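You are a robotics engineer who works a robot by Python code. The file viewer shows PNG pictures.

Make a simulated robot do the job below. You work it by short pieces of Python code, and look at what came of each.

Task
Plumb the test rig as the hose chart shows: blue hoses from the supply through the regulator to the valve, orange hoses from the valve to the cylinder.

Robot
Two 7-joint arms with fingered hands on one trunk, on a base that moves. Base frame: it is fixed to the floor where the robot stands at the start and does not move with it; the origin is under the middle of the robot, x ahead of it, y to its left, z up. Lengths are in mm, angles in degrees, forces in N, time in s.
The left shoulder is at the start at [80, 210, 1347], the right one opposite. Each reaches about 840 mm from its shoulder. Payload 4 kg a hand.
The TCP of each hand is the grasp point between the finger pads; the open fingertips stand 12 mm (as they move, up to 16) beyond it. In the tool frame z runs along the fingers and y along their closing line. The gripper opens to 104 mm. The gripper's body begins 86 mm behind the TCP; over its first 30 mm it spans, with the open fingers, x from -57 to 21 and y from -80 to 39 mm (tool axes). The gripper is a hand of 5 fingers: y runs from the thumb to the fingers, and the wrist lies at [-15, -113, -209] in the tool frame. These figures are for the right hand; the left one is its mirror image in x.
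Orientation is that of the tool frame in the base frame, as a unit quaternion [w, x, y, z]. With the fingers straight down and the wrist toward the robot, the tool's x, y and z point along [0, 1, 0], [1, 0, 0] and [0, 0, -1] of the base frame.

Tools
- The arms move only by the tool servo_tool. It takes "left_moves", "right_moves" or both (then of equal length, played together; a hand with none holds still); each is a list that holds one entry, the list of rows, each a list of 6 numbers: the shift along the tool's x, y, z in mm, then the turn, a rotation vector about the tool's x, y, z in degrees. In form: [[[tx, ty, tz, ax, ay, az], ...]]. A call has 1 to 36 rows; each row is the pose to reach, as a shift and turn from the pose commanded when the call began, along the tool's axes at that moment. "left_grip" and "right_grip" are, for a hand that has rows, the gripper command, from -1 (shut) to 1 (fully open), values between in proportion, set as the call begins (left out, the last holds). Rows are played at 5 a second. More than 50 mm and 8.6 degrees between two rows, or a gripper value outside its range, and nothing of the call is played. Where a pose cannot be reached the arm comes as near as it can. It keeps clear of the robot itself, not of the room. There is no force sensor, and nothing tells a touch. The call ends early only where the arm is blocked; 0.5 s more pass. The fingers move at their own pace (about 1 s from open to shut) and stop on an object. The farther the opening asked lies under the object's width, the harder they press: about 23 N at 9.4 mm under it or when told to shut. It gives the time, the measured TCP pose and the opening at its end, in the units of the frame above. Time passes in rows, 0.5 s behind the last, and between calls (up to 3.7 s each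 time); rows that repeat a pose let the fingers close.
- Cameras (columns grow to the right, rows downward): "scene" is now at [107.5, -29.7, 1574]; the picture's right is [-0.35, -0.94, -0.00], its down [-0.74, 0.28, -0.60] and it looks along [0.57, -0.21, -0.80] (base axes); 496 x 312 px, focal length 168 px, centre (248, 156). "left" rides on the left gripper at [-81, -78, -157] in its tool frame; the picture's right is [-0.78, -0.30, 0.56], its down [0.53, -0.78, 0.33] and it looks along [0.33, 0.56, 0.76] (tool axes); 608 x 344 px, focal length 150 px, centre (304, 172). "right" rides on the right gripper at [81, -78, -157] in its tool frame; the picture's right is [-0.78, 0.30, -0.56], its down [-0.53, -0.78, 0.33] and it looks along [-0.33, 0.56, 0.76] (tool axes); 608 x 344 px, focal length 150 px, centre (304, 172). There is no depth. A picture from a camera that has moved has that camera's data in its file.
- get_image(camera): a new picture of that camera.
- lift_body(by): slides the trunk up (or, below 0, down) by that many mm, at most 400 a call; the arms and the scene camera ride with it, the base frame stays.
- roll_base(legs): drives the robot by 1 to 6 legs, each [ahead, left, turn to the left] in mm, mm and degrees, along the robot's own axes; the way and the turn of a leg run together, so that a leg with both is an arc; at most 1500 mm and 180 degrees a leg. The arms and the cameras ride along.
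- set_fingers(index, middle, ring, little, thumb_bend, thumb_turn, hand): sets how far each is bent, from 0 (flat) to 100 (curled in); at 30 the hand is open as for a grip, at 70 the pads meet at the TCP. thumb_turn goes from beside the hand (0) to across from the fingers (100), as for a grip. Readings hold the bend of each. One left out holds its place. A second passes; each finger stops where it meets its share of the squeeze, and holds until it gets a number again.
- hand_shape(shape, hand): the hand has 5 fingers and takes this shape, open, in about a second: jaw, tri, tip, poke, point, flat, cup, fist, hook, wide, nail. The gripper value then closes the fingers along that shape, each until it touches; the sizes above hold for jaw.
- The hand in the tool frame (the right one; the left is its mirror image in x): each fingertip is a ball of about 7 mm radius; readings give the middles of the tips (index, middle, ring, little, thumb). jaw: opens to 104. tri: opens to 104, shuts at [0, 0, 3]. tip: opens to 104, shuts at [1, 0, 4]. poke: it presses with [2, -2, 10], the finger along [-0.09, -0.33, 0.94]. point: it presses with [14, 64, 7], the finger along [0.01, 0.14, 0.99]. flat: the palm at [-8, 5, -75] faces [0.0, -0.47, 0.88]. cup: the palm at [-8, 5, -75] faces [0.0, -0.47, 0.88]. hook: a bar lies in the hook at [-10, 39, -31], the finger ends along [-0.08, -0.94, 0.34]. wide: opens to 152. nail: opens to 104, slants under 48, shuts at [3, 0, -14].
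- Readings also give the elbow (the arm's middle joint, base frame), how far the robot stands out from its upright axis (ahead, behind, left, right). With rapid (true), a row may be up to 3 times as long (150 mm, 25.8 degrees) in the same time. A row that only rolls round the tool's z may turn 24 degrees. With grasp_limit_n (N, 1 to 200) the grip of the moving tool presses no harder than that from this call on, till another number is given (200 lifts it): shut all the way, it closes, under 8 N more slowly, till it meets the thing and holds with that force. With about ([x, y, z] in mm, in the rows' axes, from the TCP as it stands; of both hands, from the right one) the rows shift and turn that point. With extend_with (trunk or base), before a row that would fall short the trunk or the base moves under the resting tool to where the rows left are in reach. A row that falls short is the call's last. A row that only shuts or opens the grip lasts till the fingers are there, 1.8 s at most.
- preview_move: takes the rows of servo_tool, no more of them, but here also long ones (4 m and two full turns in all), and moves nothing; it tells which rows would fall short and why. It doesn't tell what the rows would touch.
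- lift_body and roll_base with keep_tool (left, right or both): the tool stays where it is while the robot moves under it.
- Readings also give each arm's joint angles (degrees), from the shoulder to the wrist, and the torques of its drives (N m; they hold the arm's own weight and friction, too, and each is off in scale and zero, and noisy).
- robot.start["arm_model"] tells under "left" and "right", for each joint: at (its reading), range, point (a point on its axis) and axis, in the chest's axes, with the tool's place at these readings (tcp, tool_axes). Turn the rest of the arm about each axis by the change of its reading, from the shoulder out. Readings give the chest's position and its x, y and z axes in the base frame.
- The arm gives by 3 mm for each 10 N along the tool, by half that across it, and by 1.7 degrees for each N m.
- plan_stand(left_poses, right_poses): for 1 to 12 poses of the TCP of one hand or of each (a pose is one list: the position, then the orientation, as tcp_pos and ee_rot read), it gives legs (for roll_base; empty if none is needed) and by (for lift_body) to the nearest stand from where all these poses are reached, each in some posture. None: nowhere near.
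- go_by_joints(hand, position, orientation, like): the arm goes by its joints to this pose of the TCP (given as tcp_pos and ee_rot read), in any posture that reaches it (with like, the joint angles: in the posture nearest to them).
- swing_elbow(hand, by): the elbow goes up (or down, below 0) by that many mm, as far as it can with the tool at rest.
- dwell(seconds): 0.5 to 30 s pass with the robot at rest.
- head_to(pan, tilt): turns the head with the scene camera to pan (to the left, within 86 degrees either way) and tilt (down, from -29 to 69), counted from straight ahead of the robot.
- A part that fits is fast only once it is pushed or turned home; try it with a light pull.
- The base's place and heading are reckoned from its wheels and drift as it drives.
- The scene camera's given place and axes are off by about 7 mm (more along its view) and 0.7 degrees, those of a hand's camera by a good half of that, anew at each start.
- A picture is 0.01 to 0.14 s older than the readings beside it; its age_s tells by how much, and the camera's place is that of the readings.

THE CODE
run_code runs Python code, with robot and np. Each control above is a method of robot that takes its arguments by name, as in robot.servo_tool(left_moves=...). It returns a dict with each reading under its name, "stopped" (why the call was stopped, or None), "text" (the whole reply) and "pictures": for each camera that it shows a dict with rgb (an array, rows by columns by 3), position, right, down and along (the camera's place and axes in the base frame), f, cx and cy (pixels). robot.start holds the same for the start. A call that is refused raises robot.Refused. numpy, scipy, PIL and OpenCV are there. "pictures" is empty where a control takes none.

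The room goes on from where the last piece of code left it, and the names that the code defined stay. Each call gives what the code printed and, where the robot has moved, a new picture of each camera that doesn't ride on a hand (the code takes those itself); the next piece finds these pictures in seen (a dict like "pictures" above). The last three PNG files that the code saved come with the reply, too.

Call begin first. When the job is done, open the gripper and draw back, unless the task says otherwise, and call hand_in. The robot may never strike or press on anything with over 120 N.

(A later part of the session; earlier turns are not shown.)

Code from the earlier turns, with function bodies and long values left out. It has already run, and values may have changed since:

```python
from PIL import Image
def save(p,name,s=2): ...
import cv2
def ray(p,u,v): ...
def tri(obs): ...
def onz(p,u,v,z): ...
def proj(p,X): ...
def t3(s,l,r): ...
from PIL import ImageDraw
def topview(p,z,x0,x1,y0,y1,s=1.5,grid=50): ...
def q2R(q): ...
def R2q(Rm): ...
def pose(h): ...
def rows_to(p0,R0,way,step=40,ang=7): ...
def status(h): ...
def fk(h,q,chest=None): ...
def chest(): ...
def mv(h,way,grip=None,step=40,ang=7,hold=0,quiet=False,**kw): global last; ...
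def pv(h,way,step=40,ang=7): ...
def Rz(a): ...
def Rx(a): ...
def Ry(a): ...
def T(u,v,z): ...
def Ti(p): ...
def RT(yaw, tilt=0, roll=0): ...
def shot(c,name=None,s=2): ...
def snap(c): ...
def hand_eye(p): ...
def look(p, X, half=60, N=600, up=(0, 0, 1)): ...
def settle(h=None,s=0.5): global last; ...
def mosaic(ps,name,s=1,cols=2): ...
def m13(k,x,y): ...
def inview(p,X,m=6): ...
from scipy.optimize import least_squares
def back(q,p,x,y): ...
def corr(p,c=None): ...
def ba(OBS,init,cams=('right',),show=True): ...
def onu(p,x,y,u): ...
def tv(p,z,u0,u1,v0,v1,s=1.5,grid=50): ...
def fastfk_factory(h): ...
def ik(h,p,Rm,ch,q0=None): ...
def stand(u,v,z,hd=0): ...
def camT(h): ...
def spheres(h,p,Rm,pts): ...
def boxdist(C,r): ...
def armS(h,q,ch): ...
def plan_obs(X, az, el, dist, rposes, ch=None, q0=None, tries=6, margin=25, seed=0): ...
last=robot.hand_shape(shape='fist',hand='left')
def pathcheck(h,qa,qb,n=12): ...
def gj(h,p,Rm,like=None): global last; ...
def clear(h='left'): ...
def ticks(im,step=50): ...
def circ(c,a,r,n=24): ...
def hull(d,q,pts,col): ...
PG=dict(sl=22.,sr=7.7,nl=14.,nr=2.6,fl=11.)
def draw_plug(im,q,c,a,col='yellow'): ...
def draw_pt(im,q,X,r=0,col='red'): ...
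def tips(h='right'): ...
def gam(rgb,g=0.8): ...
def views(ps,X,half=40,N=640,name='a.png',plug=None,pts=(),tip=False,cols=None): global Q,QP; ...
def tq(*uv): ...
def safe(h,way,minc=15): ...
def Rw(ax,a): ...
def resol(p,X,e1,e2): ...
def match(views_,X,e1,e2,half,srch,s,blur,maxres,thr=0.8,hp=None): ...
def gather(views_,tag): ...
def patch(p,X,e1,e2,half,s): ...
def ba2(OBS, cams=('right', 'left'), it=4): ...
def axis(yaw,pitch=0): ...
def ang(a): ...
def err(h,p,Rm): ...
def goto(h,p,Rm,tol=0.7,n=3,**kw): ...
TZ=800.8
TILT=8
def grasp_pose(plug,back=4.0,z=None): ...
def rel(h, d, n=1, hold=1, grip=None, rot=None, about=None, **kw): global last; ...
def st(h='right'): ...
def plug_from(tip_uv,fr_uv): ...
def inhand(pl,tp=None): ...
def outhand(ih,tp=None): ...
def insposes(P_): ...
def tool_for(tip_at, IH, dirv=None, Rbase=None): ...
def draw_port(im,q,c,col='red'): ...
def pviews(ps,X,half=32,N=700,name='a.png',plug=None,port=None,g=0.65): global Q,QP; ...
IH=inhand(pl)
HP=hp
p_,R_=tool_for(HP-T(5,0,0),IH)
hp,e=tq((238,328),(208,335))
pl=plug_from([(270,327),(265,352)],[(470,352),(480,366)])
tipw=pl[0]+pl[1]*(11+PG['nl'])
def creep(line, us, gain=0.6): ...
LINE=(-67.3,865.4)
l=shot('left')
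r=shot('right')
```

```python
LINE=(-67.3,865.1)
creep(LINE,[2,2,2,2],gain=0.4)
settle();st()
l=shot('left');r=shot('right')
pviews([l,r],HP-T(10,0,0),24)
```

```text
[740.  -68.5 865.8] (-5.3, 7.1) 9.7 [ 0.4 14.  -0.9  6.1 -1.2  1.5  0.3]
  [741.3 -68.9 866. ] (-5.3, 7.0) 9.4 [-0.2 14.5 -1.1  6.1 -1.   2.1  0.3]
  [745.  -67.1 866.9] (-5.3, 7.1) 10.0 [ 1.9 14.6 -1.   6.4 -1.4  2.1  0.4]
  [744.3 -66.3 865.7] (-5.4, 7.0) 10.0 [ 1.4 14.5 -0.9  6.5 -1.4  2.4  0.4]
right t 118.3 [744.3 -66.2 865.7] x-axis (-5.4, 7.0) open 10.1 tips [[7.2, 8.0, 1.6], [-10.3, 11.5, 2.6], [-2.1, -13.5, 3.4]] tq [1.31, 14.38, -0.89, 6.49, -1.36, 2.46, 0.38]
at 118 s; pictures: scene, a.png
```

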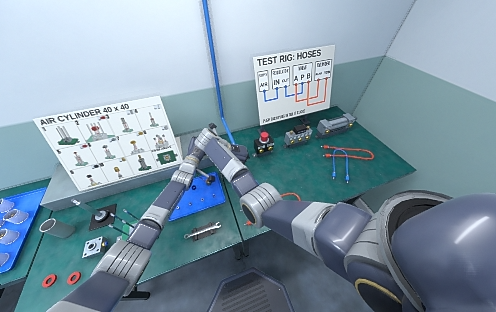

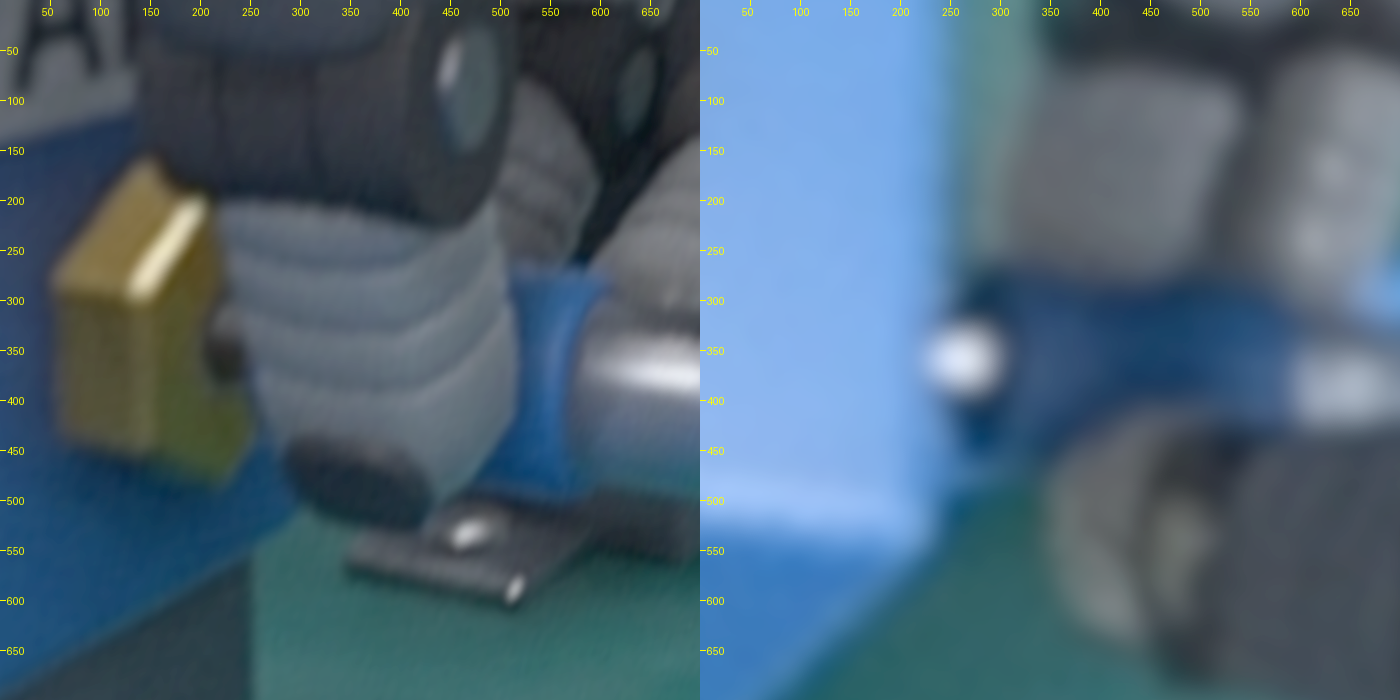

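```python
def seated(hp,gap): return (hp-axis(0)*(11+gap),axis(0))
def draw_rings(im,q,hp,gaps):
    d=ImageDraw.Draw(im)
    for g,c in zip(gaps,['red','yellow','lime','cyan']):
        d.line([tuple(x) for x in proj(q,circ(hp-axis(0)*(22+g),axis(0),7.2))],fill=c)
def gapview(l,r,hp,gaps=(0,4,8),name='a.png'):
    pviews([l,r],hp-T(14,0,0),26,name=name,port=hp)
    M=Image.open(name);ims=[M.crop((700*i,0,700*i+700,700)) for i in range(2)]
    for im,q in zip(ims,Q):draw_rings(im,q,hp,gaps)
    mosaic(ims,name,1,2)
gapview(l,r,hp)
```

```text
at 118 s; pictures: a.png
```

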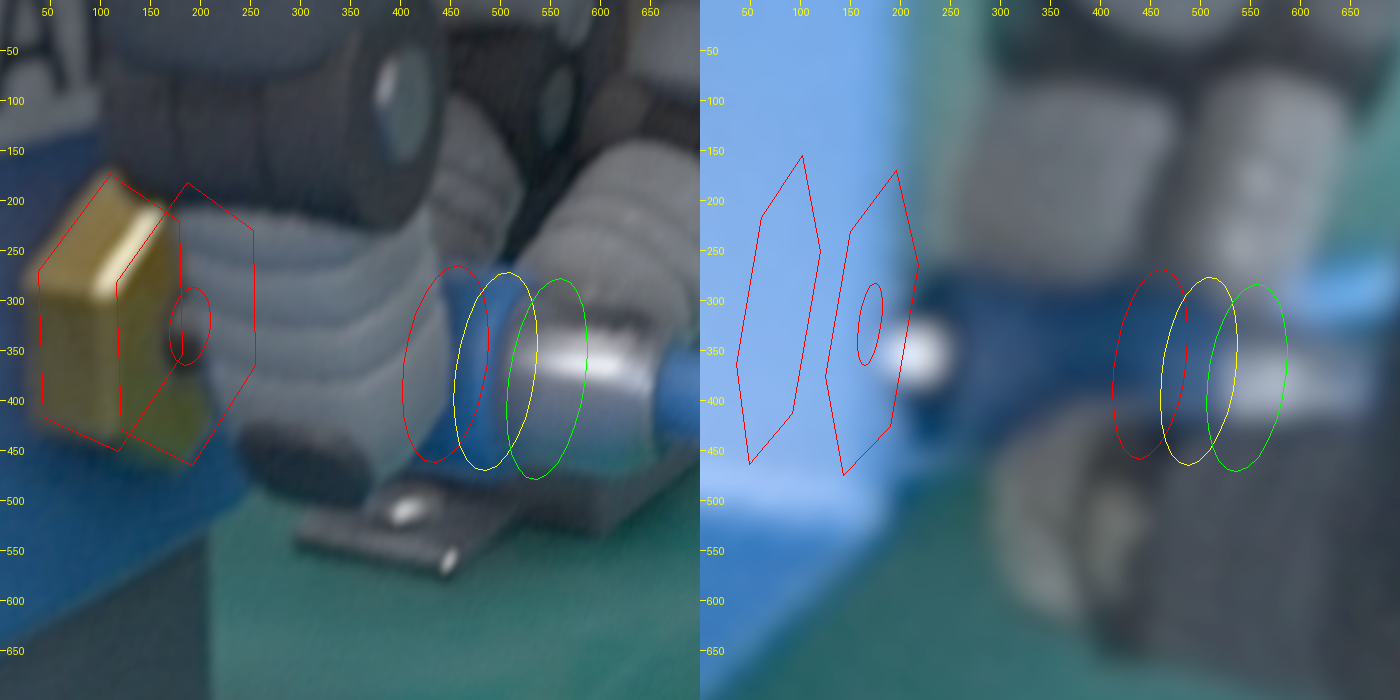

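```python
LINE=(-66.8,865.3)
creep(LINE,[2,2,2,1.5],gain=0.3)
settle();st()
l=shot('left');r=shot('right')
gapview(l,r,hp)
```

```text
[745.3 -66.3 865.5] (-5.4, 7.0) 10.1 [ 1.1 14.9 -0.9  6.6 -1.4  2.7  0.4]
  [746.7 -65.8 867.1] (-5.4, 6.9) 10.1 [ 2.1 15.8 -1.1  6.9 -1.6  3.2  0.5]
  [750.8 -66.1 866. ] (-5.5, 6.8) 10.1 [ 3.2 13.9 -0.8  6.8 -1.6  2.8  0.5]
  [750.9 -66.1 866. ] (-5.5, 6.8) 10.1 [ 4.  14.7 -1.   6.6 -1.8  3.1  0.5]
right t 121.1 [750.9 -66.1 866. ] x-axis (-5.5, 6.8) open 10.1 tips [[7.2, 8.0, 1.6], [-8.9, 10.4, 2.7], [-2.1, -13.1, 3.3]] tq [3.6, 14.64, -1.01, 6.57, -1.85, 2.97, 0.53]
at 121 s; pictures: scene, a.png
```

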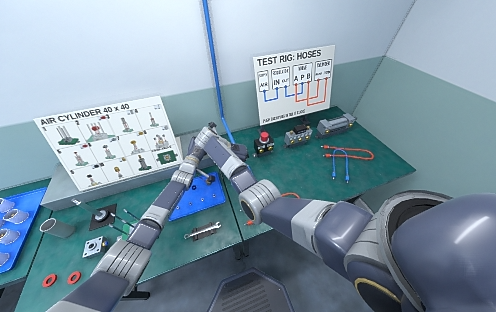

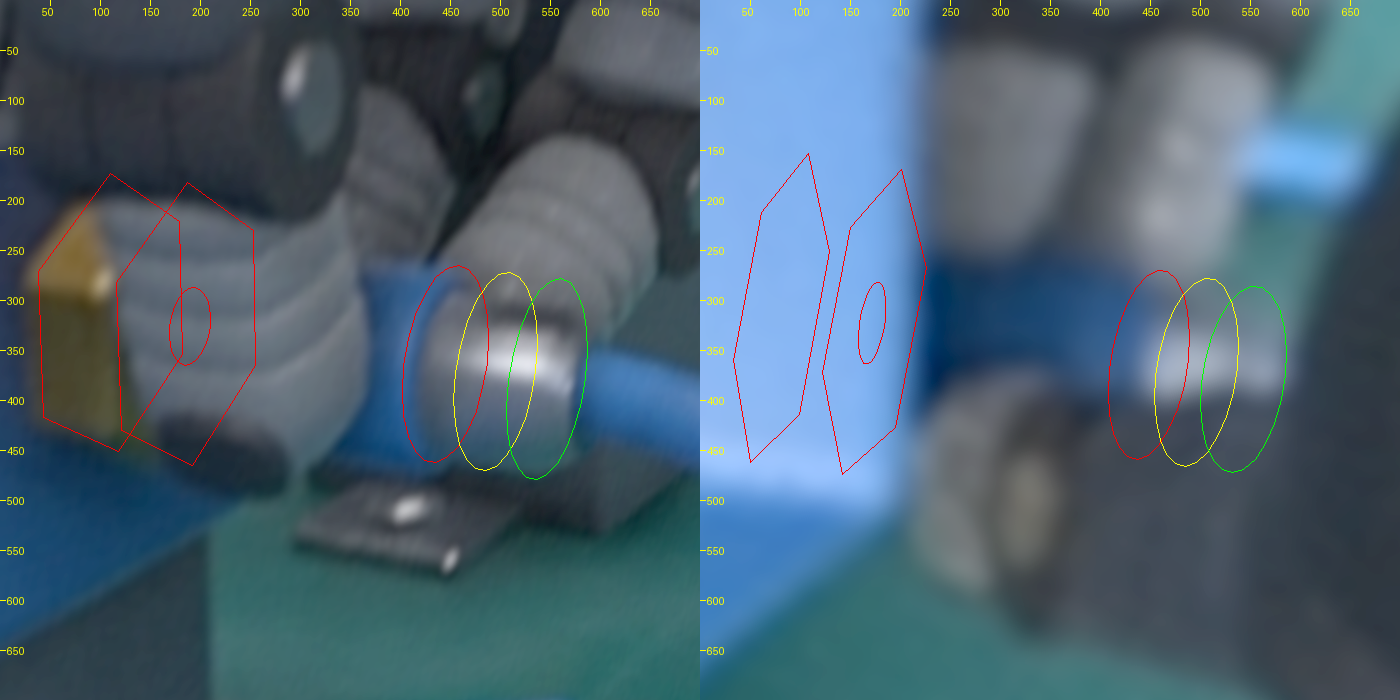

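```python
creep(LINE,[1.5],gain=0)
creep((-66.6,865.3),[-3,-3,-2,-1.5],gain=0.3)
settle();st()
l=shot('left');r=shot('right')
gapview(l,r,hp)
```

```text
[751.  -66.2 865.9] (-5.5, 6.8) 9.8 [ 4.1 14.7 -1.   6.1 -1.9  3.4  0.6]
  [752.  -66.3 865.2] (-5.6, 7.1) 10.1 [ 2.7 12.6 -0.9  6.1 -1.5  2.1  0.3]
  [750.8 -66.  864.9] (-5.6, 7.3) 10.1 [ 1.7 11.9 -0.7  5.5 -1.3  1.3  0.1]
  [750.4 -66.1 865. ] (-5.6, 7.5) 10.1 [ 2.4 11.4 -0.6  5.2 -1.3  0.6  0.1]
  [750.  -65.9 865.5] (-5.6, 7.5) 10.1 [ 1.9 10.5 -0.3  4.7 -1.2  0.1  0.1]
right t 124.1 [749.9 -65.8 865.5] x-axis (-5.5, 7.5) open 10.1 tips [[8.8, 8.7, 2.5], [-8.9, 10.4, 2.7], [-2.4, -12.7, 1.6]] tq [2.35, 10.72, -0.35, 4.66, -1.1, -0.07, 0.03]
at 124 s; pictures: scene, a.png
```

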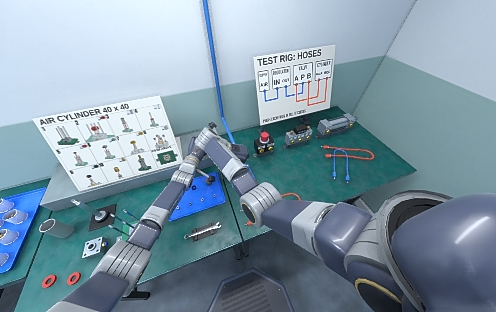

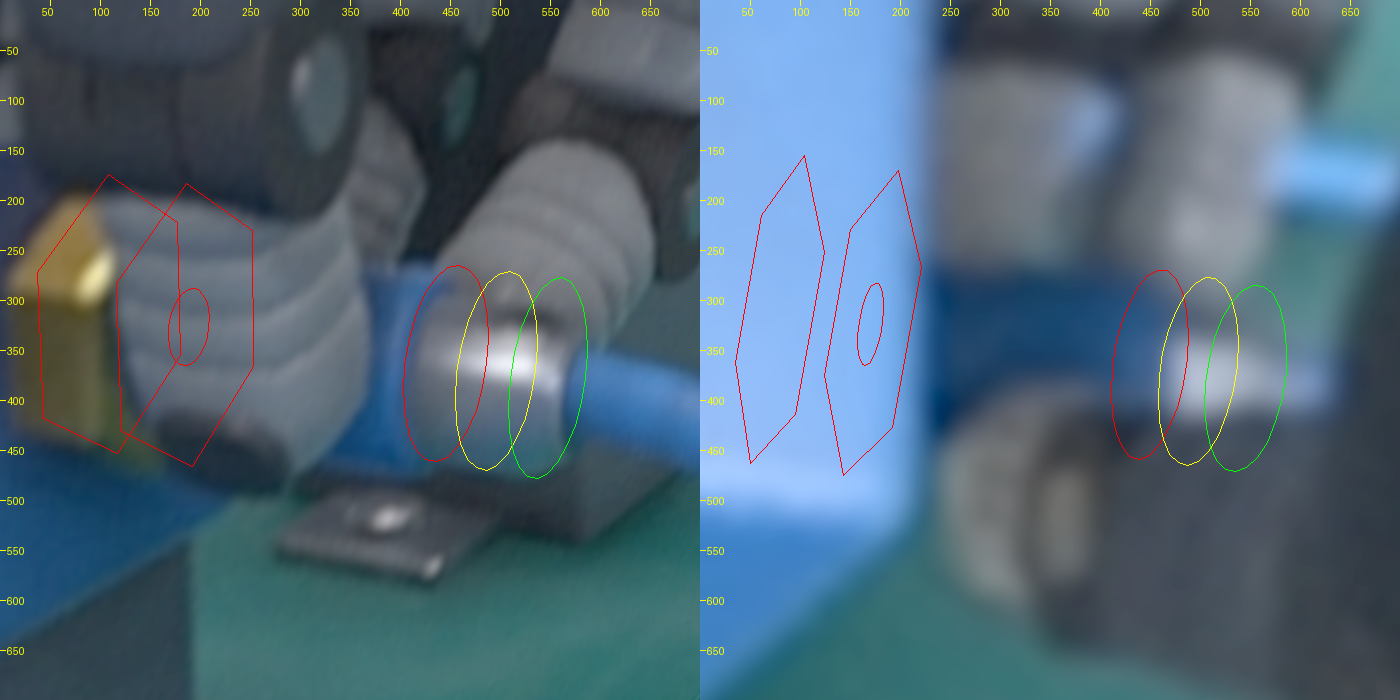

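```python
creep((-66.3,865.3),[-2,-2,-1.5],gain=0.3)
settle();st()
l=shot('left');r=shot('right')
gapview(l,r,hp)
```

```text
[749.5 -65.9 865.5] (-5.3, 7.7) 10.0 [ 3.   9.8 -0.3  4.2 -1.1 -0.8 -0.1]
  [749.3 -65.5 865.2] (-5.4, 7.7) 9.7 [ 2.3  9.  -0.1  4.  -1.1 -1.6 -0.2]
  [748.8 -65.5 865.4] (-5.2, 7.9) 9.4 [ 2.5  8.6 -0.1  3.8 -1.  -1.8 -0.2]
right t 126.2 [745.8 -66.6 866. ] x-axis (-5.4, 7.9) open 8.8 tips [[7.2, 9.4, 2.9], [-8.4, 11.1, 2.9], [-0.5, -13.2, 3.3]] tq [2.35, 9.06, -0.05, 3.69, -0.96, -1.61, -0.16]
at 126 s; pictures: scene, a.png
```

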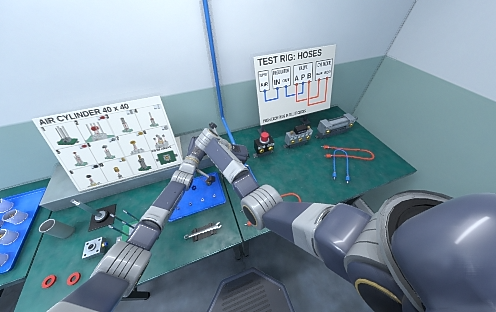

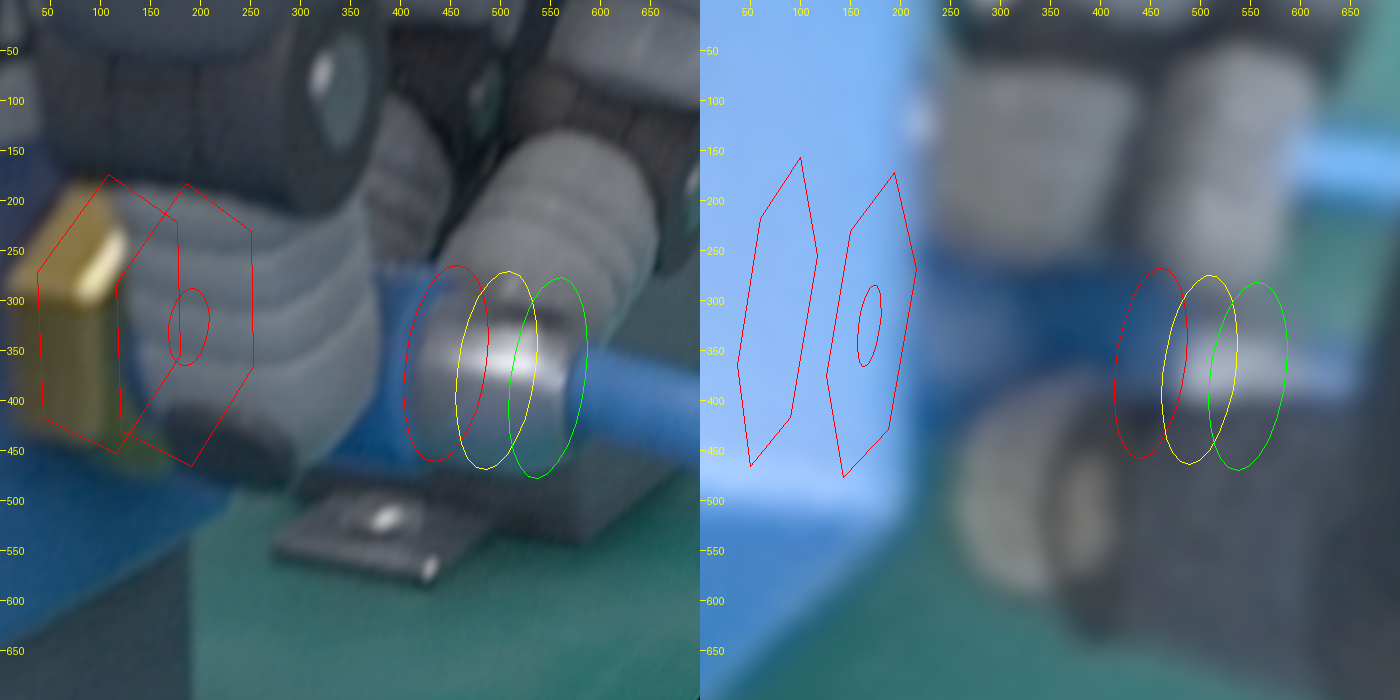

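```python
creep((-66.3,865.3),[3,3],gain=0)
rel('right',(0,0,0),hold=2,grip=-0.5)
rel('right',(-8,0,45),n=4);settle();st()
l=shot('left');r=shot('right','r.png')
gapview(l,r,hp)
```

```text
[746.1 -66.8 865.9] (-5.2, 7.7) 8.8 [ 3.4 10.4 -0.1  4.  -1.2 -0.7  0. ]
  [748.5 -66.1 865. ] (-5.5, 7.5) 8.8 [ 3.3 11.3 -0.3  4.3 -1.3  0.2  0.1]
right t 130.6 [740.8 -68.3 908.1] x-axis (-5.5, 7.5) open 24.3 tips [[8.0, 19.5, 4.4], [-9.2, 20.2, 4.0], [-1.0, -21.3, 2.6]] tq [-0.02, 11.59, -0.48, 4.95, -0.8, -0.05, 0.01]
at 131 s; pictures: scene, r.png, a.png
```

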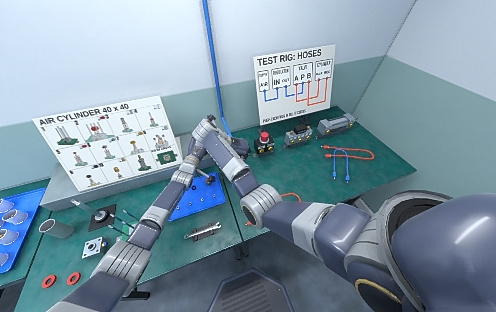

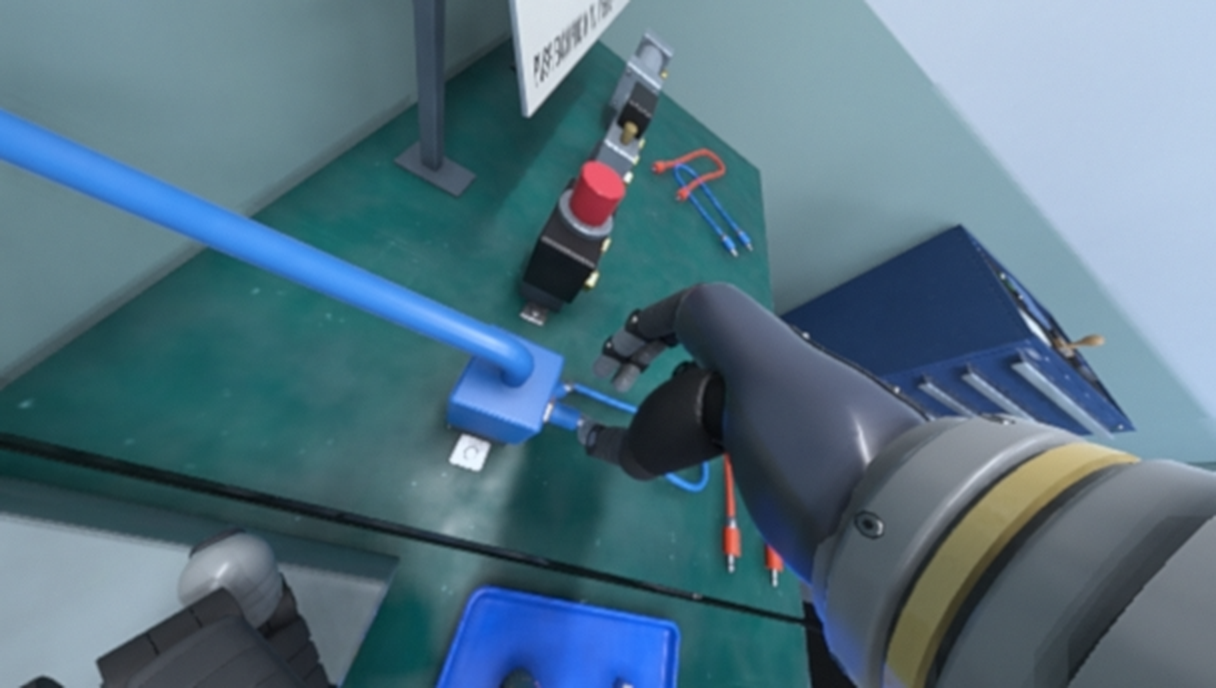

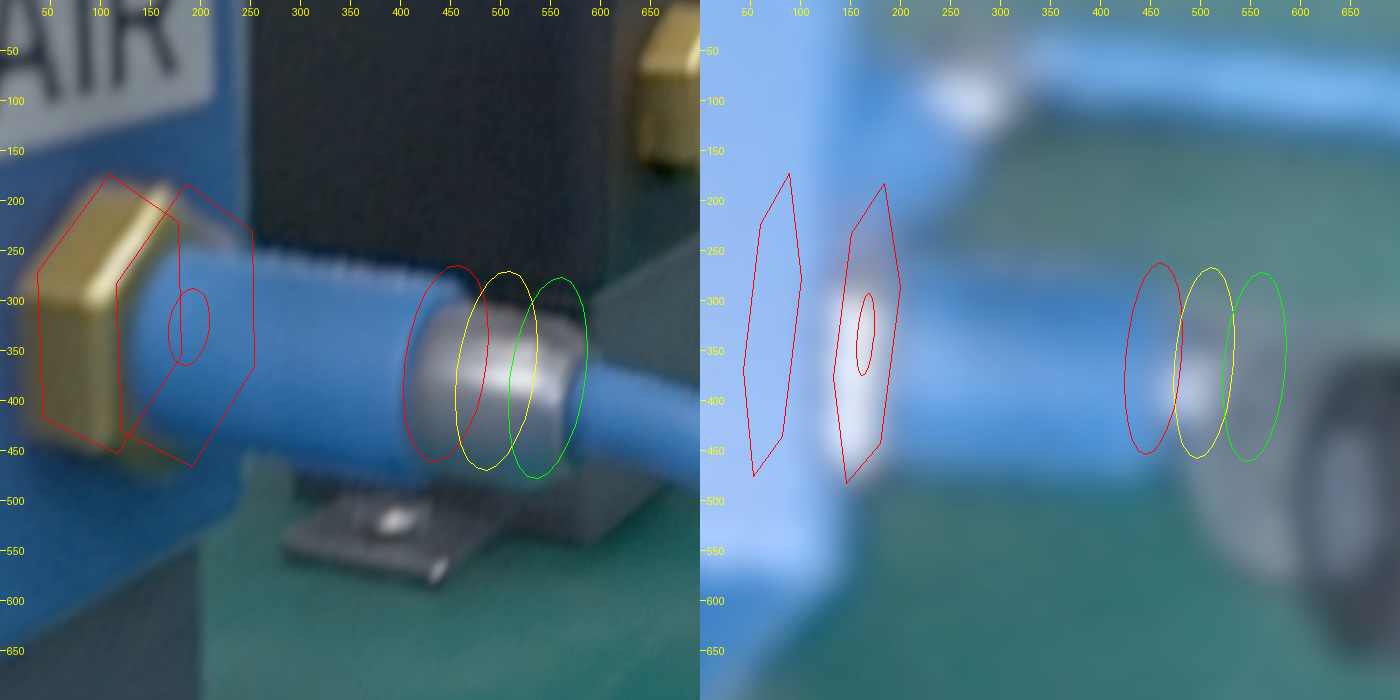

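```python
mv('right',[(T(700,-120,930),RT(5,8)),(T(680,-190,900),RT(35,8))],hold=1);settle()
ra=shot('right','r.png');la=shot('left','l.png');S=shot('scene')
tv(corr(ra),808,500,850,-300,50,2.4).save('a.png')
```

```text
right t 132.7 tcp [700.5 -92.9 900.2] open 24.1 J [ -3.3  20.1   4.6  91.1 -26.1 -81.7  51.9] elb [316.5, -64.1, 975.7] stop None
at 133 s; pictures: scene, r.png, l.png, a.png
```

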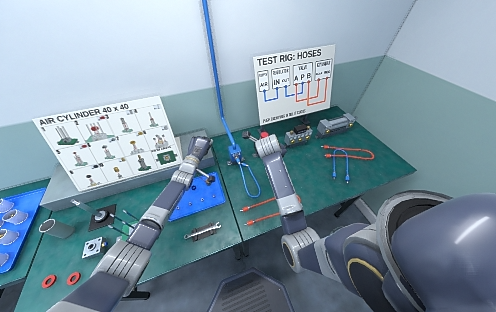

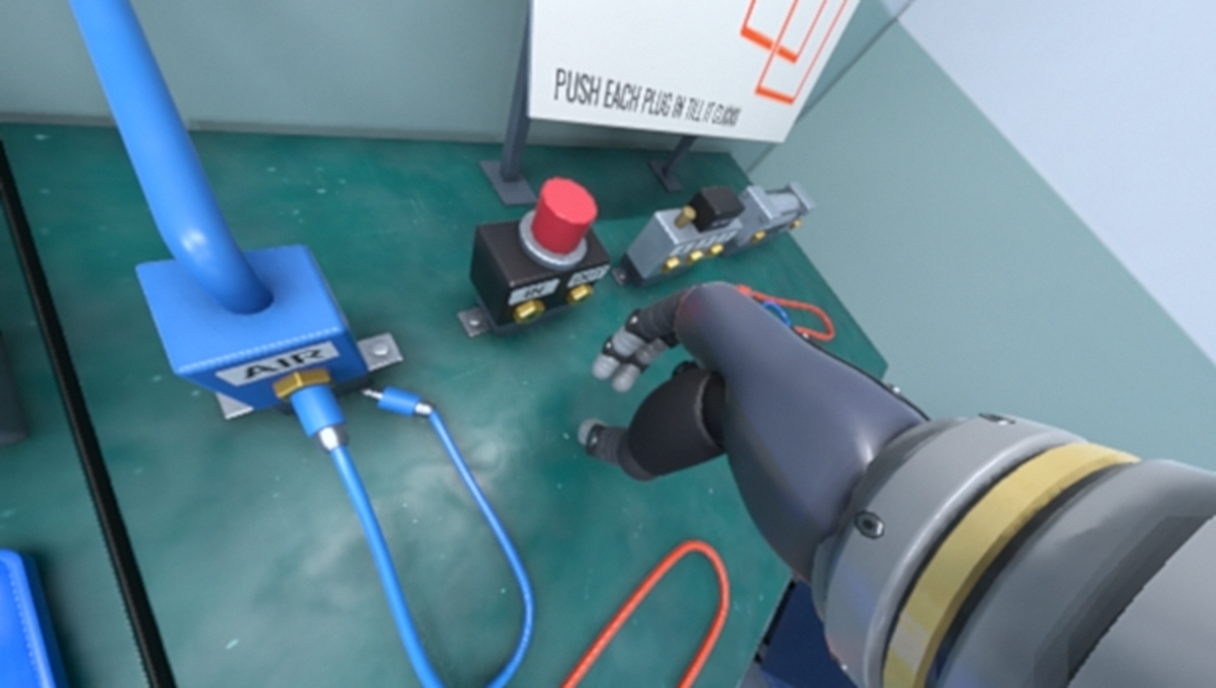

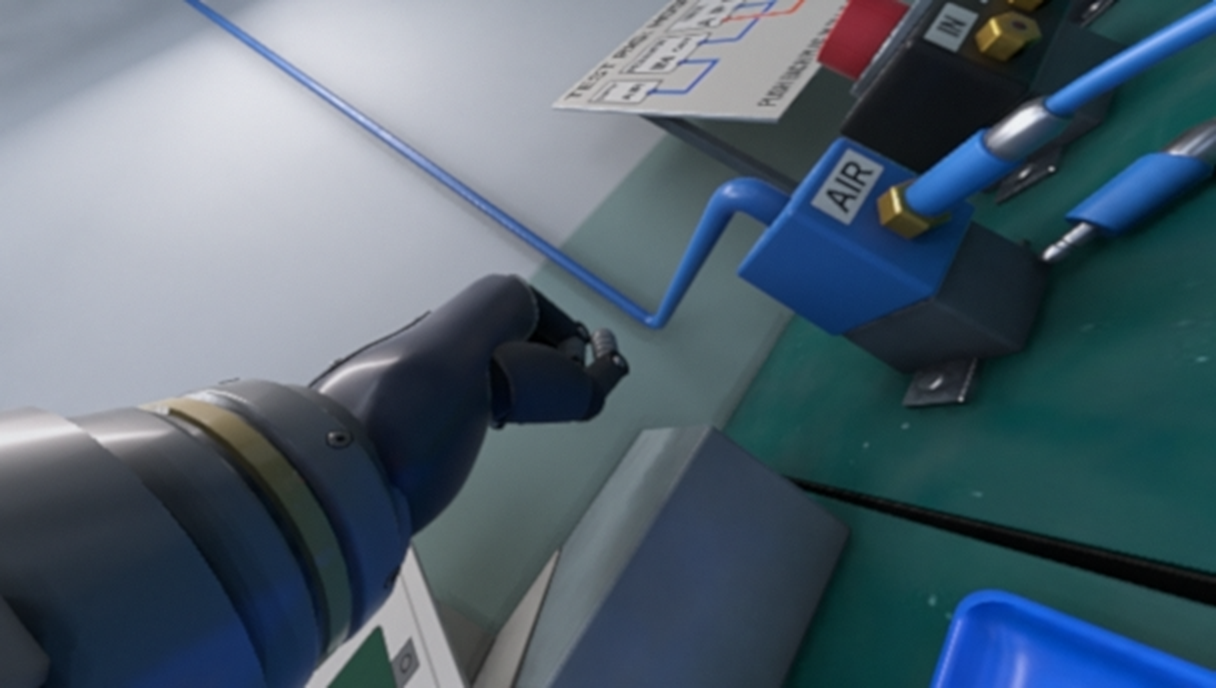

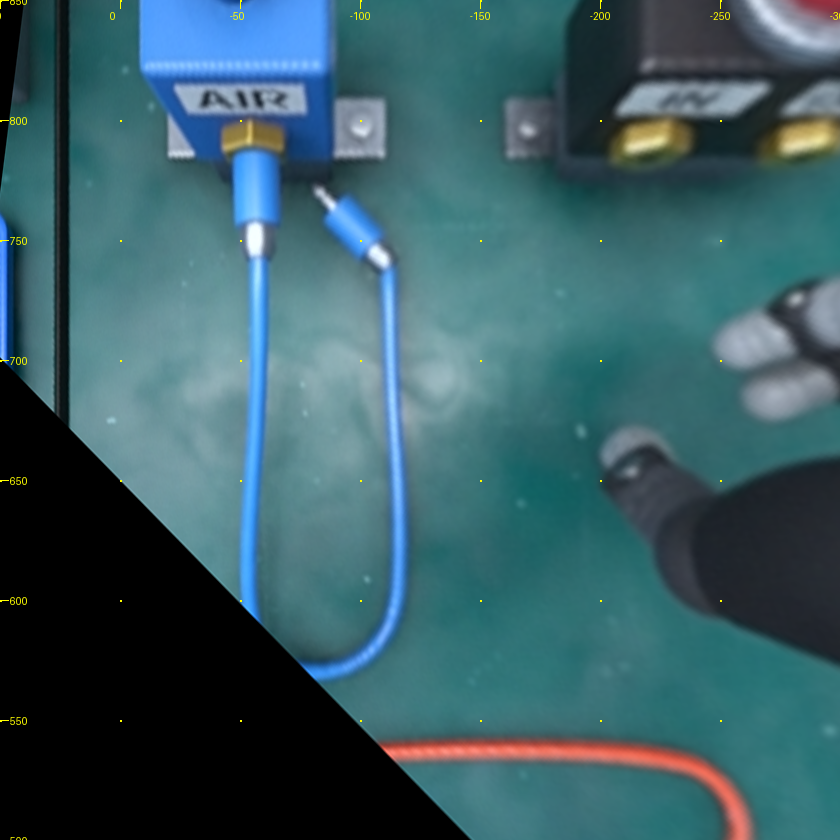

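```python
views([la,ra],T(756,-97,808),36,700)
```

```text
at 133 s; pictures: a.png
```

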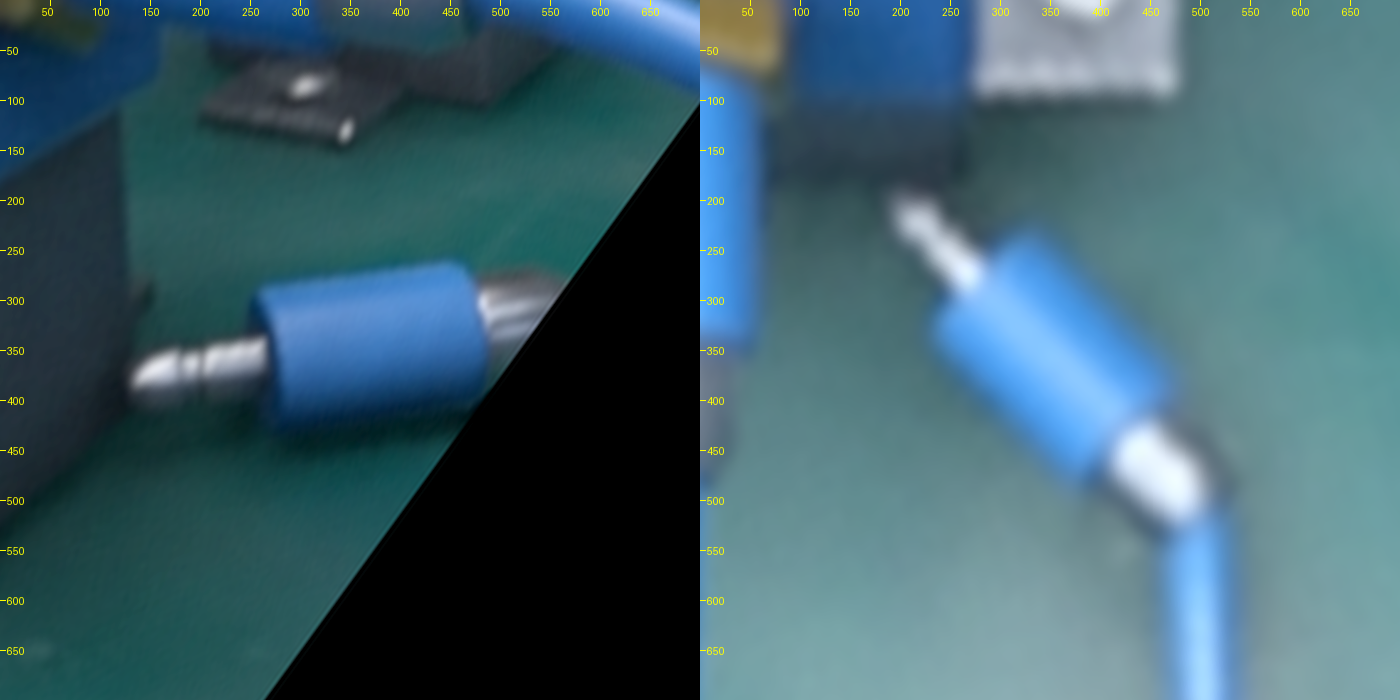

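```python
pl2=plug_from([(130,385),(197,198)],[(262,362),(280,280)])
r_,e=tq((468,333),(425,438));print(Ti(r_),e,ang(pl2[0]+11*pl2[1]-r_))
c=pl2[0].copy();print(Ti(c))
gp=c-axis(46)*5.5;gp[2]=TZ+11.8;gR=RT(52,TILT)
off=T(-3,-9,0)
safe('right',[(gp+off+[0,0,80],gR),(gp+off+[0,0,25],gR)])
mv('right',[(gp+off*2+[0,0,85],gR)],grip=-0.55)
goto('right',gp+off+[0,0,22],gR,tol=1.2,n=2)
l=shot('left');r=shot('right')
views([l,r],gp+[0,0,25],60,700,plug=pl2,tip=True)
```

```text
tip [772.6 -81.  807.9] [0.1, 0.1] front [762.9 -89.9 808.6] [0.4, 0.4] len 13.2 ang (42.7, -3.0)
[ 746.3 -104.7  808.6] [0.2, 0.2] (41.7, -0.1)
[754.9 -97.3 809.2]
safe? [-27.6  66.4   0. ] rows 5 q [ -6.7  26.8   0.7  69.3 -21.7 -64.6  49.4]
right t 134.2 tcp [754.9 -14.1 897.8] open 22.9 J [ -6.2  28.8   1.2  78.8 -20.  -75.   44. ] elb [355.8, -48.7, 997.2] stop None
right at [ 748.9 -111.8  834.8] err [ 0.9 -1.5  0.2] [-0.1 -0.1  0. ] it 2 open 22.9
at 137 s; pictures: scene, a.png
```

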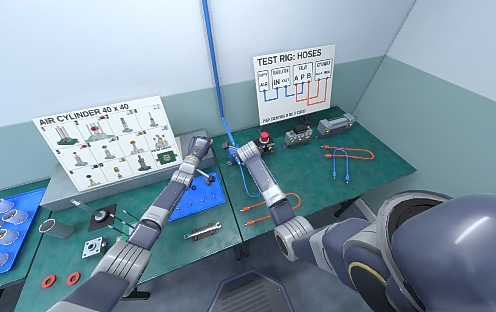

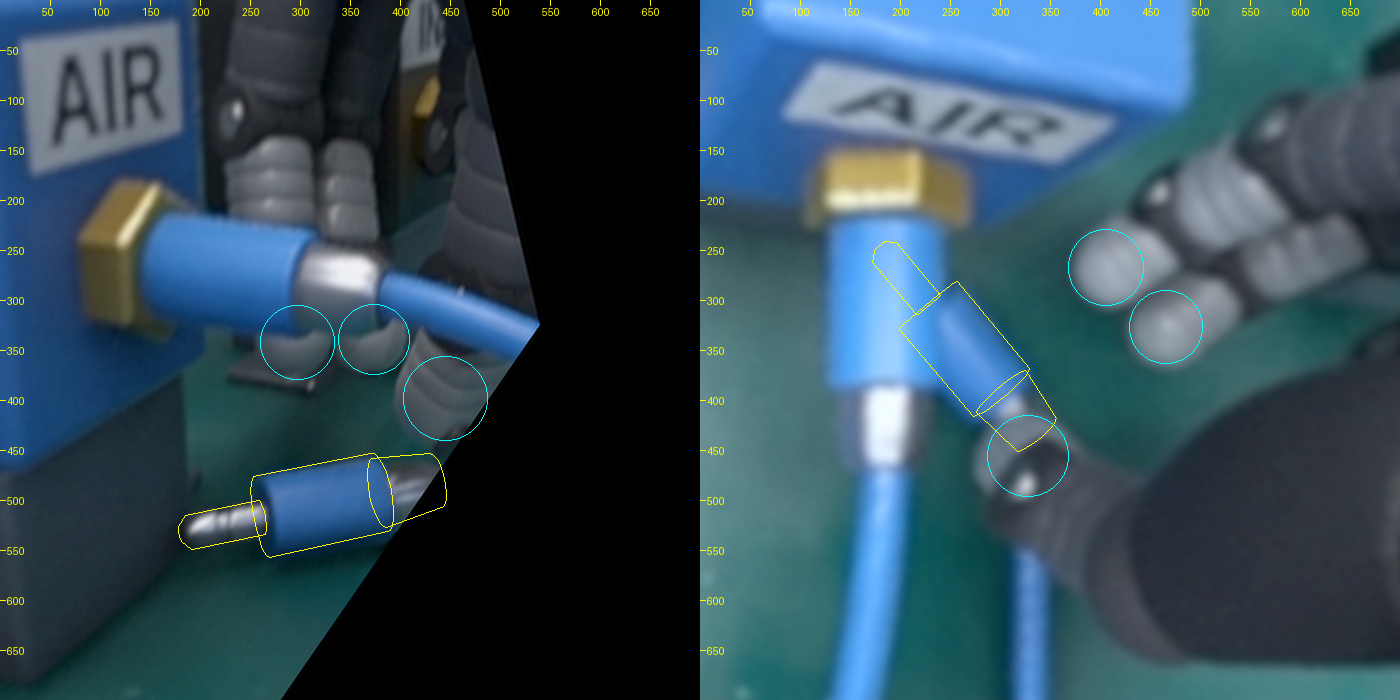

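```python
mv('right',[(gp+[0,0,18],gR)],step=5,quiet=True)
goto('right',gp,gR,tol=1.0,n=3,step=6);st()
l=shot('left');r=shot('right')
views([l,r],gp+[0,0,20],55,700,plug=pl2,tip=True,name='b.png')
rel('right',(0,0,0),hold=3,grip=-1);settle();st()
l=shot('left');r=shot('right')
views([l,r],gp,36,700,plug=pl2)
```

```text
right at [ 750.9 -101.7  812.4] err [-0.2 -0.4 -0.2] [-0.2 -0.  -0.1] it 1 open 23.0
right t 139.3 [ 750.9 -101.7  812.4] x-axis (51.9, 7.9) open 23.0 tips [[8.2, 17.7, 4.2], [-9.2, 19.1, 3.7], [-0.7, -19.7, 2.7]] tq [-0.2, 8.29, -0.15, 5.44, -0.29, 0.54, 0.03]
right t 141.5 [ 750.6 -102.4  812.6] x-axis (51.9, 7.9) open 8.4 tips [[9.3, 9.1, 3.1], [-5.9, 7.6, 3.3], [1.2, -13.3, 2.2]] tq [-0.61, 8.08, -0.25, 4.76, -0.13, 0.47, -0.01]
at 141 s; pictures: scene, b.png, a.png
```

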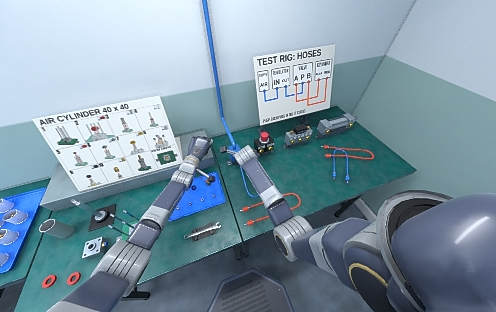

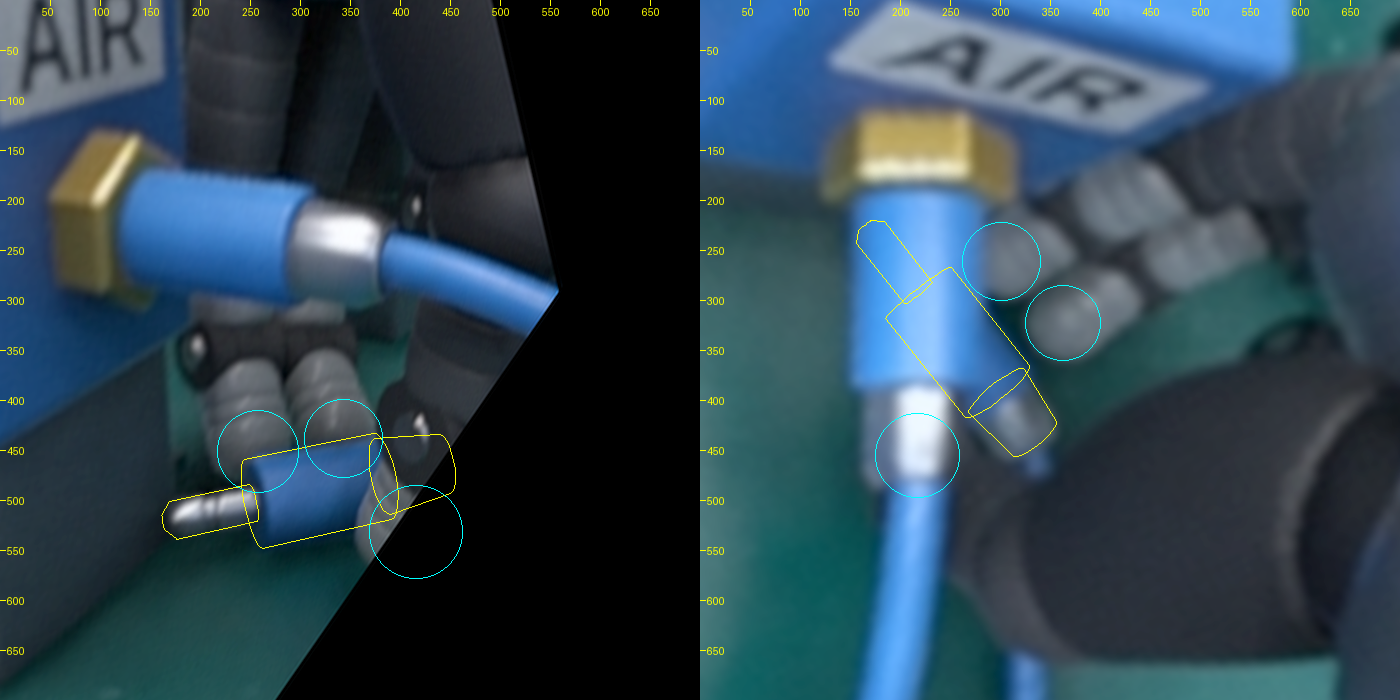

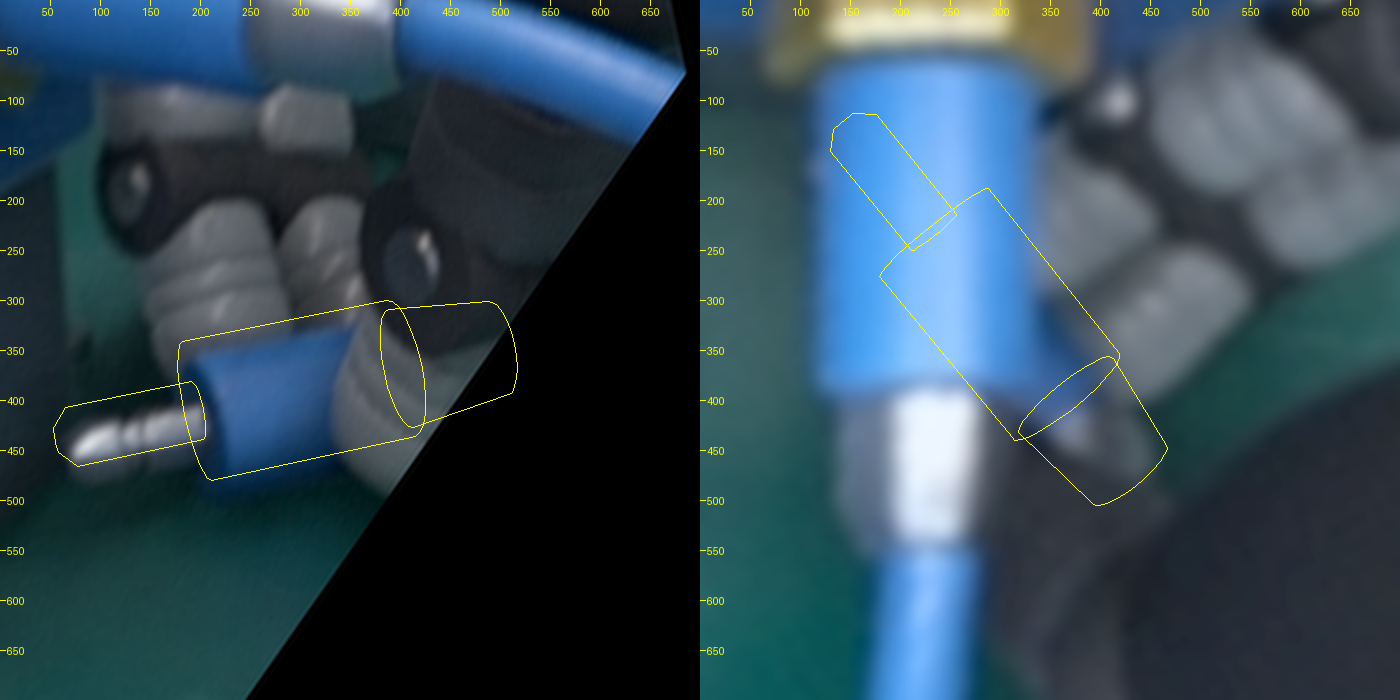

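```python
mv('right',[(T(738,-125,818),gR),(T(715,-170,850),RT(25,8)),(T(700,-194,865),RT(0,8))],step=12,ang=4,hold=1);settle();st()
r=shot('right','r.png')
BOX=np.array([((400,-900,700),(1030,1500,806)),((760,-90,800),(815,-40,903)),((760,-262,800),(830,-172,905)),((780,-235,800),(820,-195,942)),((760,-490,800),(815,-345,903)),((770,-480,800),(810,-355,928)),((760,-790,800),(820,-570,906)),
((783,-75,800),(1030,-53,945)),((1000,-80,800),(1030,-50,1500)),((852,-648,940),(880,-218,1030)),((870,-648,1030),(950,-218,1300)),((860,-600,800),(950,-270,950)),
((810,35,800),(1030,1000,872)),((810,170,870),(1030,800,1000)),((870,170,1000),(1030,800,1150)),((590,40,800),(770,290,845)),((480,80,800),(530,240,830)),((520,345,800),(740,700,975)),((1010,-1200,0),(1100,1500,2000)),
((640,-75,800),(765,-52,860))],float)
PIN=T(763.3,-194.7,861.5)
for sd in range(3):
    o2=plan_obs(PIN-T(20,0,0),62,24,165,insposes(PIN),q0=np.array(last['left_joint angles']),tries=8,seed=sd,margin=22)
```

```text
right t 145.3 tcp [719.6 -93.8 865.4] open 0.0 J [-10.   32.    7.6  68.  -41.1 -92.3  91. ] elb [370.2, -37.0, 1004.5] stop None
right t 145.8 [ 699.4 -193.   865.2] x-axis (-0.3, 8.3) open 0.0 tips [[7.9, 0.2, 2.3], [-10.6, -7.1, -1.4], [-0.9, 8.6, -1.7]] tq [0.12, 9.05, -0.5, 5.28, -0.76, 0.22, 0.01]
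cost 1.93 q [-30.8  38.8 -19.6  35.5  82.5 -51.8  93.2] tcp [ 570.4 -209.5  880.1] cam [673.4 -49.3 920.5] D 172 uv [466.8  78.6] clear 22.0 32.0 66.0 ztool [ -9.9 -97.7  18.7]
cost 17.07 q [-23.3  33.7 -10.3  43.4  40.9  14.3 -46.7] tcp [830.   -7.8 914.9] cam [636.5 -17.6 934.3] D 219 uv [523.1  80. ] clear 20.0 52.0 65.0 ztool [ 77.2 -19.  -60.7]
cost 1.94 q [-25.5  40.5 -35.5  35.5  94.2 -48.   93.4] tcp [ 570.4 -209.5  880.1] cam [673.3 -49.2 920.5] D 172 uv [466.7  78.7] clear 22.0 32.0 87.0 ztool [ -9.9 -97.7  18.7]
at 146 s; pictures: scene, r.png
```

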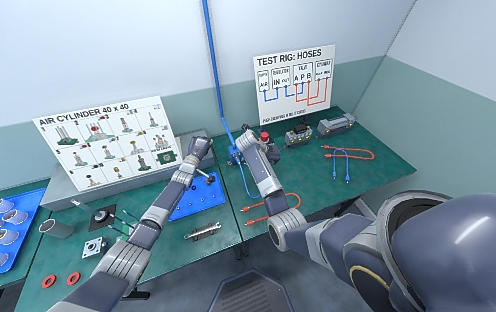

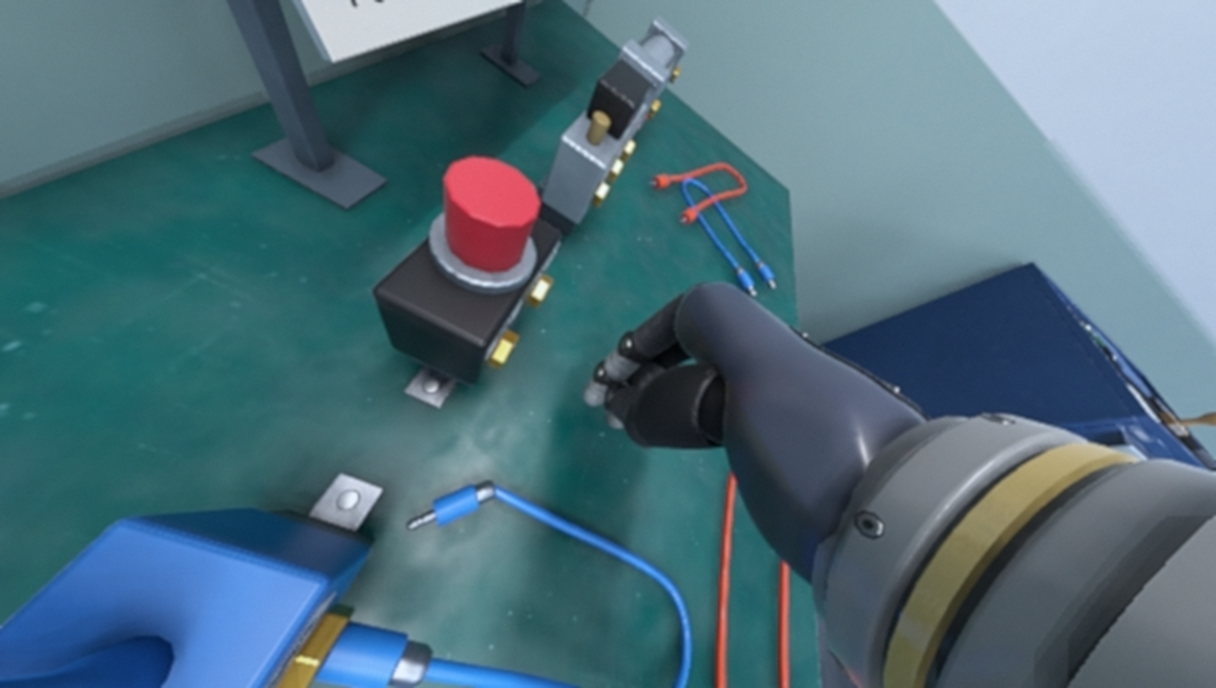

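```python
def tview(p,c,half=35,z=808,name=None,s=10):
    global TVP
    c=Ti(c);TVP=(c[0]+half,c[1]+half,s,z)
    im=tv(corr(p),z,c[0]-half,c[0]+half,c[1]-half,c[1]+half,s,0)
    im=ticks(Image.fromarray(gam(np.array(im),0.8)))
    if name:im.save(name)
    return im
def tp(x,y): return T(TVP[0]-y/TVP[2],TVP[1]-x/TVP[2],TVP[3])
def sleeve_fit(p,c0,col,a0=None,z=808.,R=22,show=None):
    # fit a lying plug (x,y,yaw) to the colour mask of its sleeve
    pc=corr(p);q=look(pc,c0,32,256,up=T(1,0.01,0.3));rgb=q['rgb'].astype(float)
    if col=='b': sc=(rgb[...,2]-0.6*rgb[...,1]-0.4*rgb[...,0])/(rgb.sum(2)/3+30)
    else: sc=(rgb[...,0]-0.5*rgb[...,1]-0.5*rgb[...,2])/(rgb.sum(2)/3+30)
    bg=np.median(sc);fg=np.percentile(sc,98);m=np.clip((sc-bg)/(fg-bg),0,1)
    yy,xx=np.mgrid[:256,:256]+.5
    def model(x):
        c=np.array([x[0],x[1],z]);a=axis(x[2])
        h=cv2.convexHull(proj(q,np.vstack([circ(c+11*a,a,7.2,16),circ(c-11*a,a,7.2,16)])).astype(np.float32),returnPoints=False)[:,0]
        uv=proj(q,np.vstack([circ(c+11*a,a,7.2,16),circ(c-11*a,a,7.2,16)]))[h];e=np.roll(uv,-1,0)-uv;k=np.linalg.norm(e,axis=1)>1e-6;uv=uv[k];e=e[k];n=np.stack([e[:,1],-e[:,0]],1)/np.linalg.norm(e,axis=1)[:,None]
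        if ((uv.mean(0)-uv)*n).sum(1).mean()>0:n=-n
        d=((xx[::2,::2,None]-uv[:,0])*n[:,0]+(yy[::2,::2,None]-uv[:,1])*n[:,1]).max(2)
        return 1/(1+np.exp(np.clip(d/1.8,-30,30)))
    s=least_squares(lambda x:(model(x)-m[::2,::2]).ravel(),[c0[0],c0[1],a0],diff_step=1e-5,x_scale=[1,1,5])
    pl=(np.array([s.x[0],s.x[1],z]),axis(s.x[2]));print('plug',Ti(pl[0]),'yaw',round(s.x[2],1))
    return pl
c0=onz(corr(r),456/2,505/2,808);print(Ti(c0))
pl2=sleeve_fit(r,c0,'b',55)
l=shot('left')
views([l,r],pl2[0],36,700,plug=pl2)
```

```text
[ 747.3 -115.1  808. ]
plug [ 747.1 -115.3  808. ] yaw 43.7
at 146 s; pictures: a.png
```

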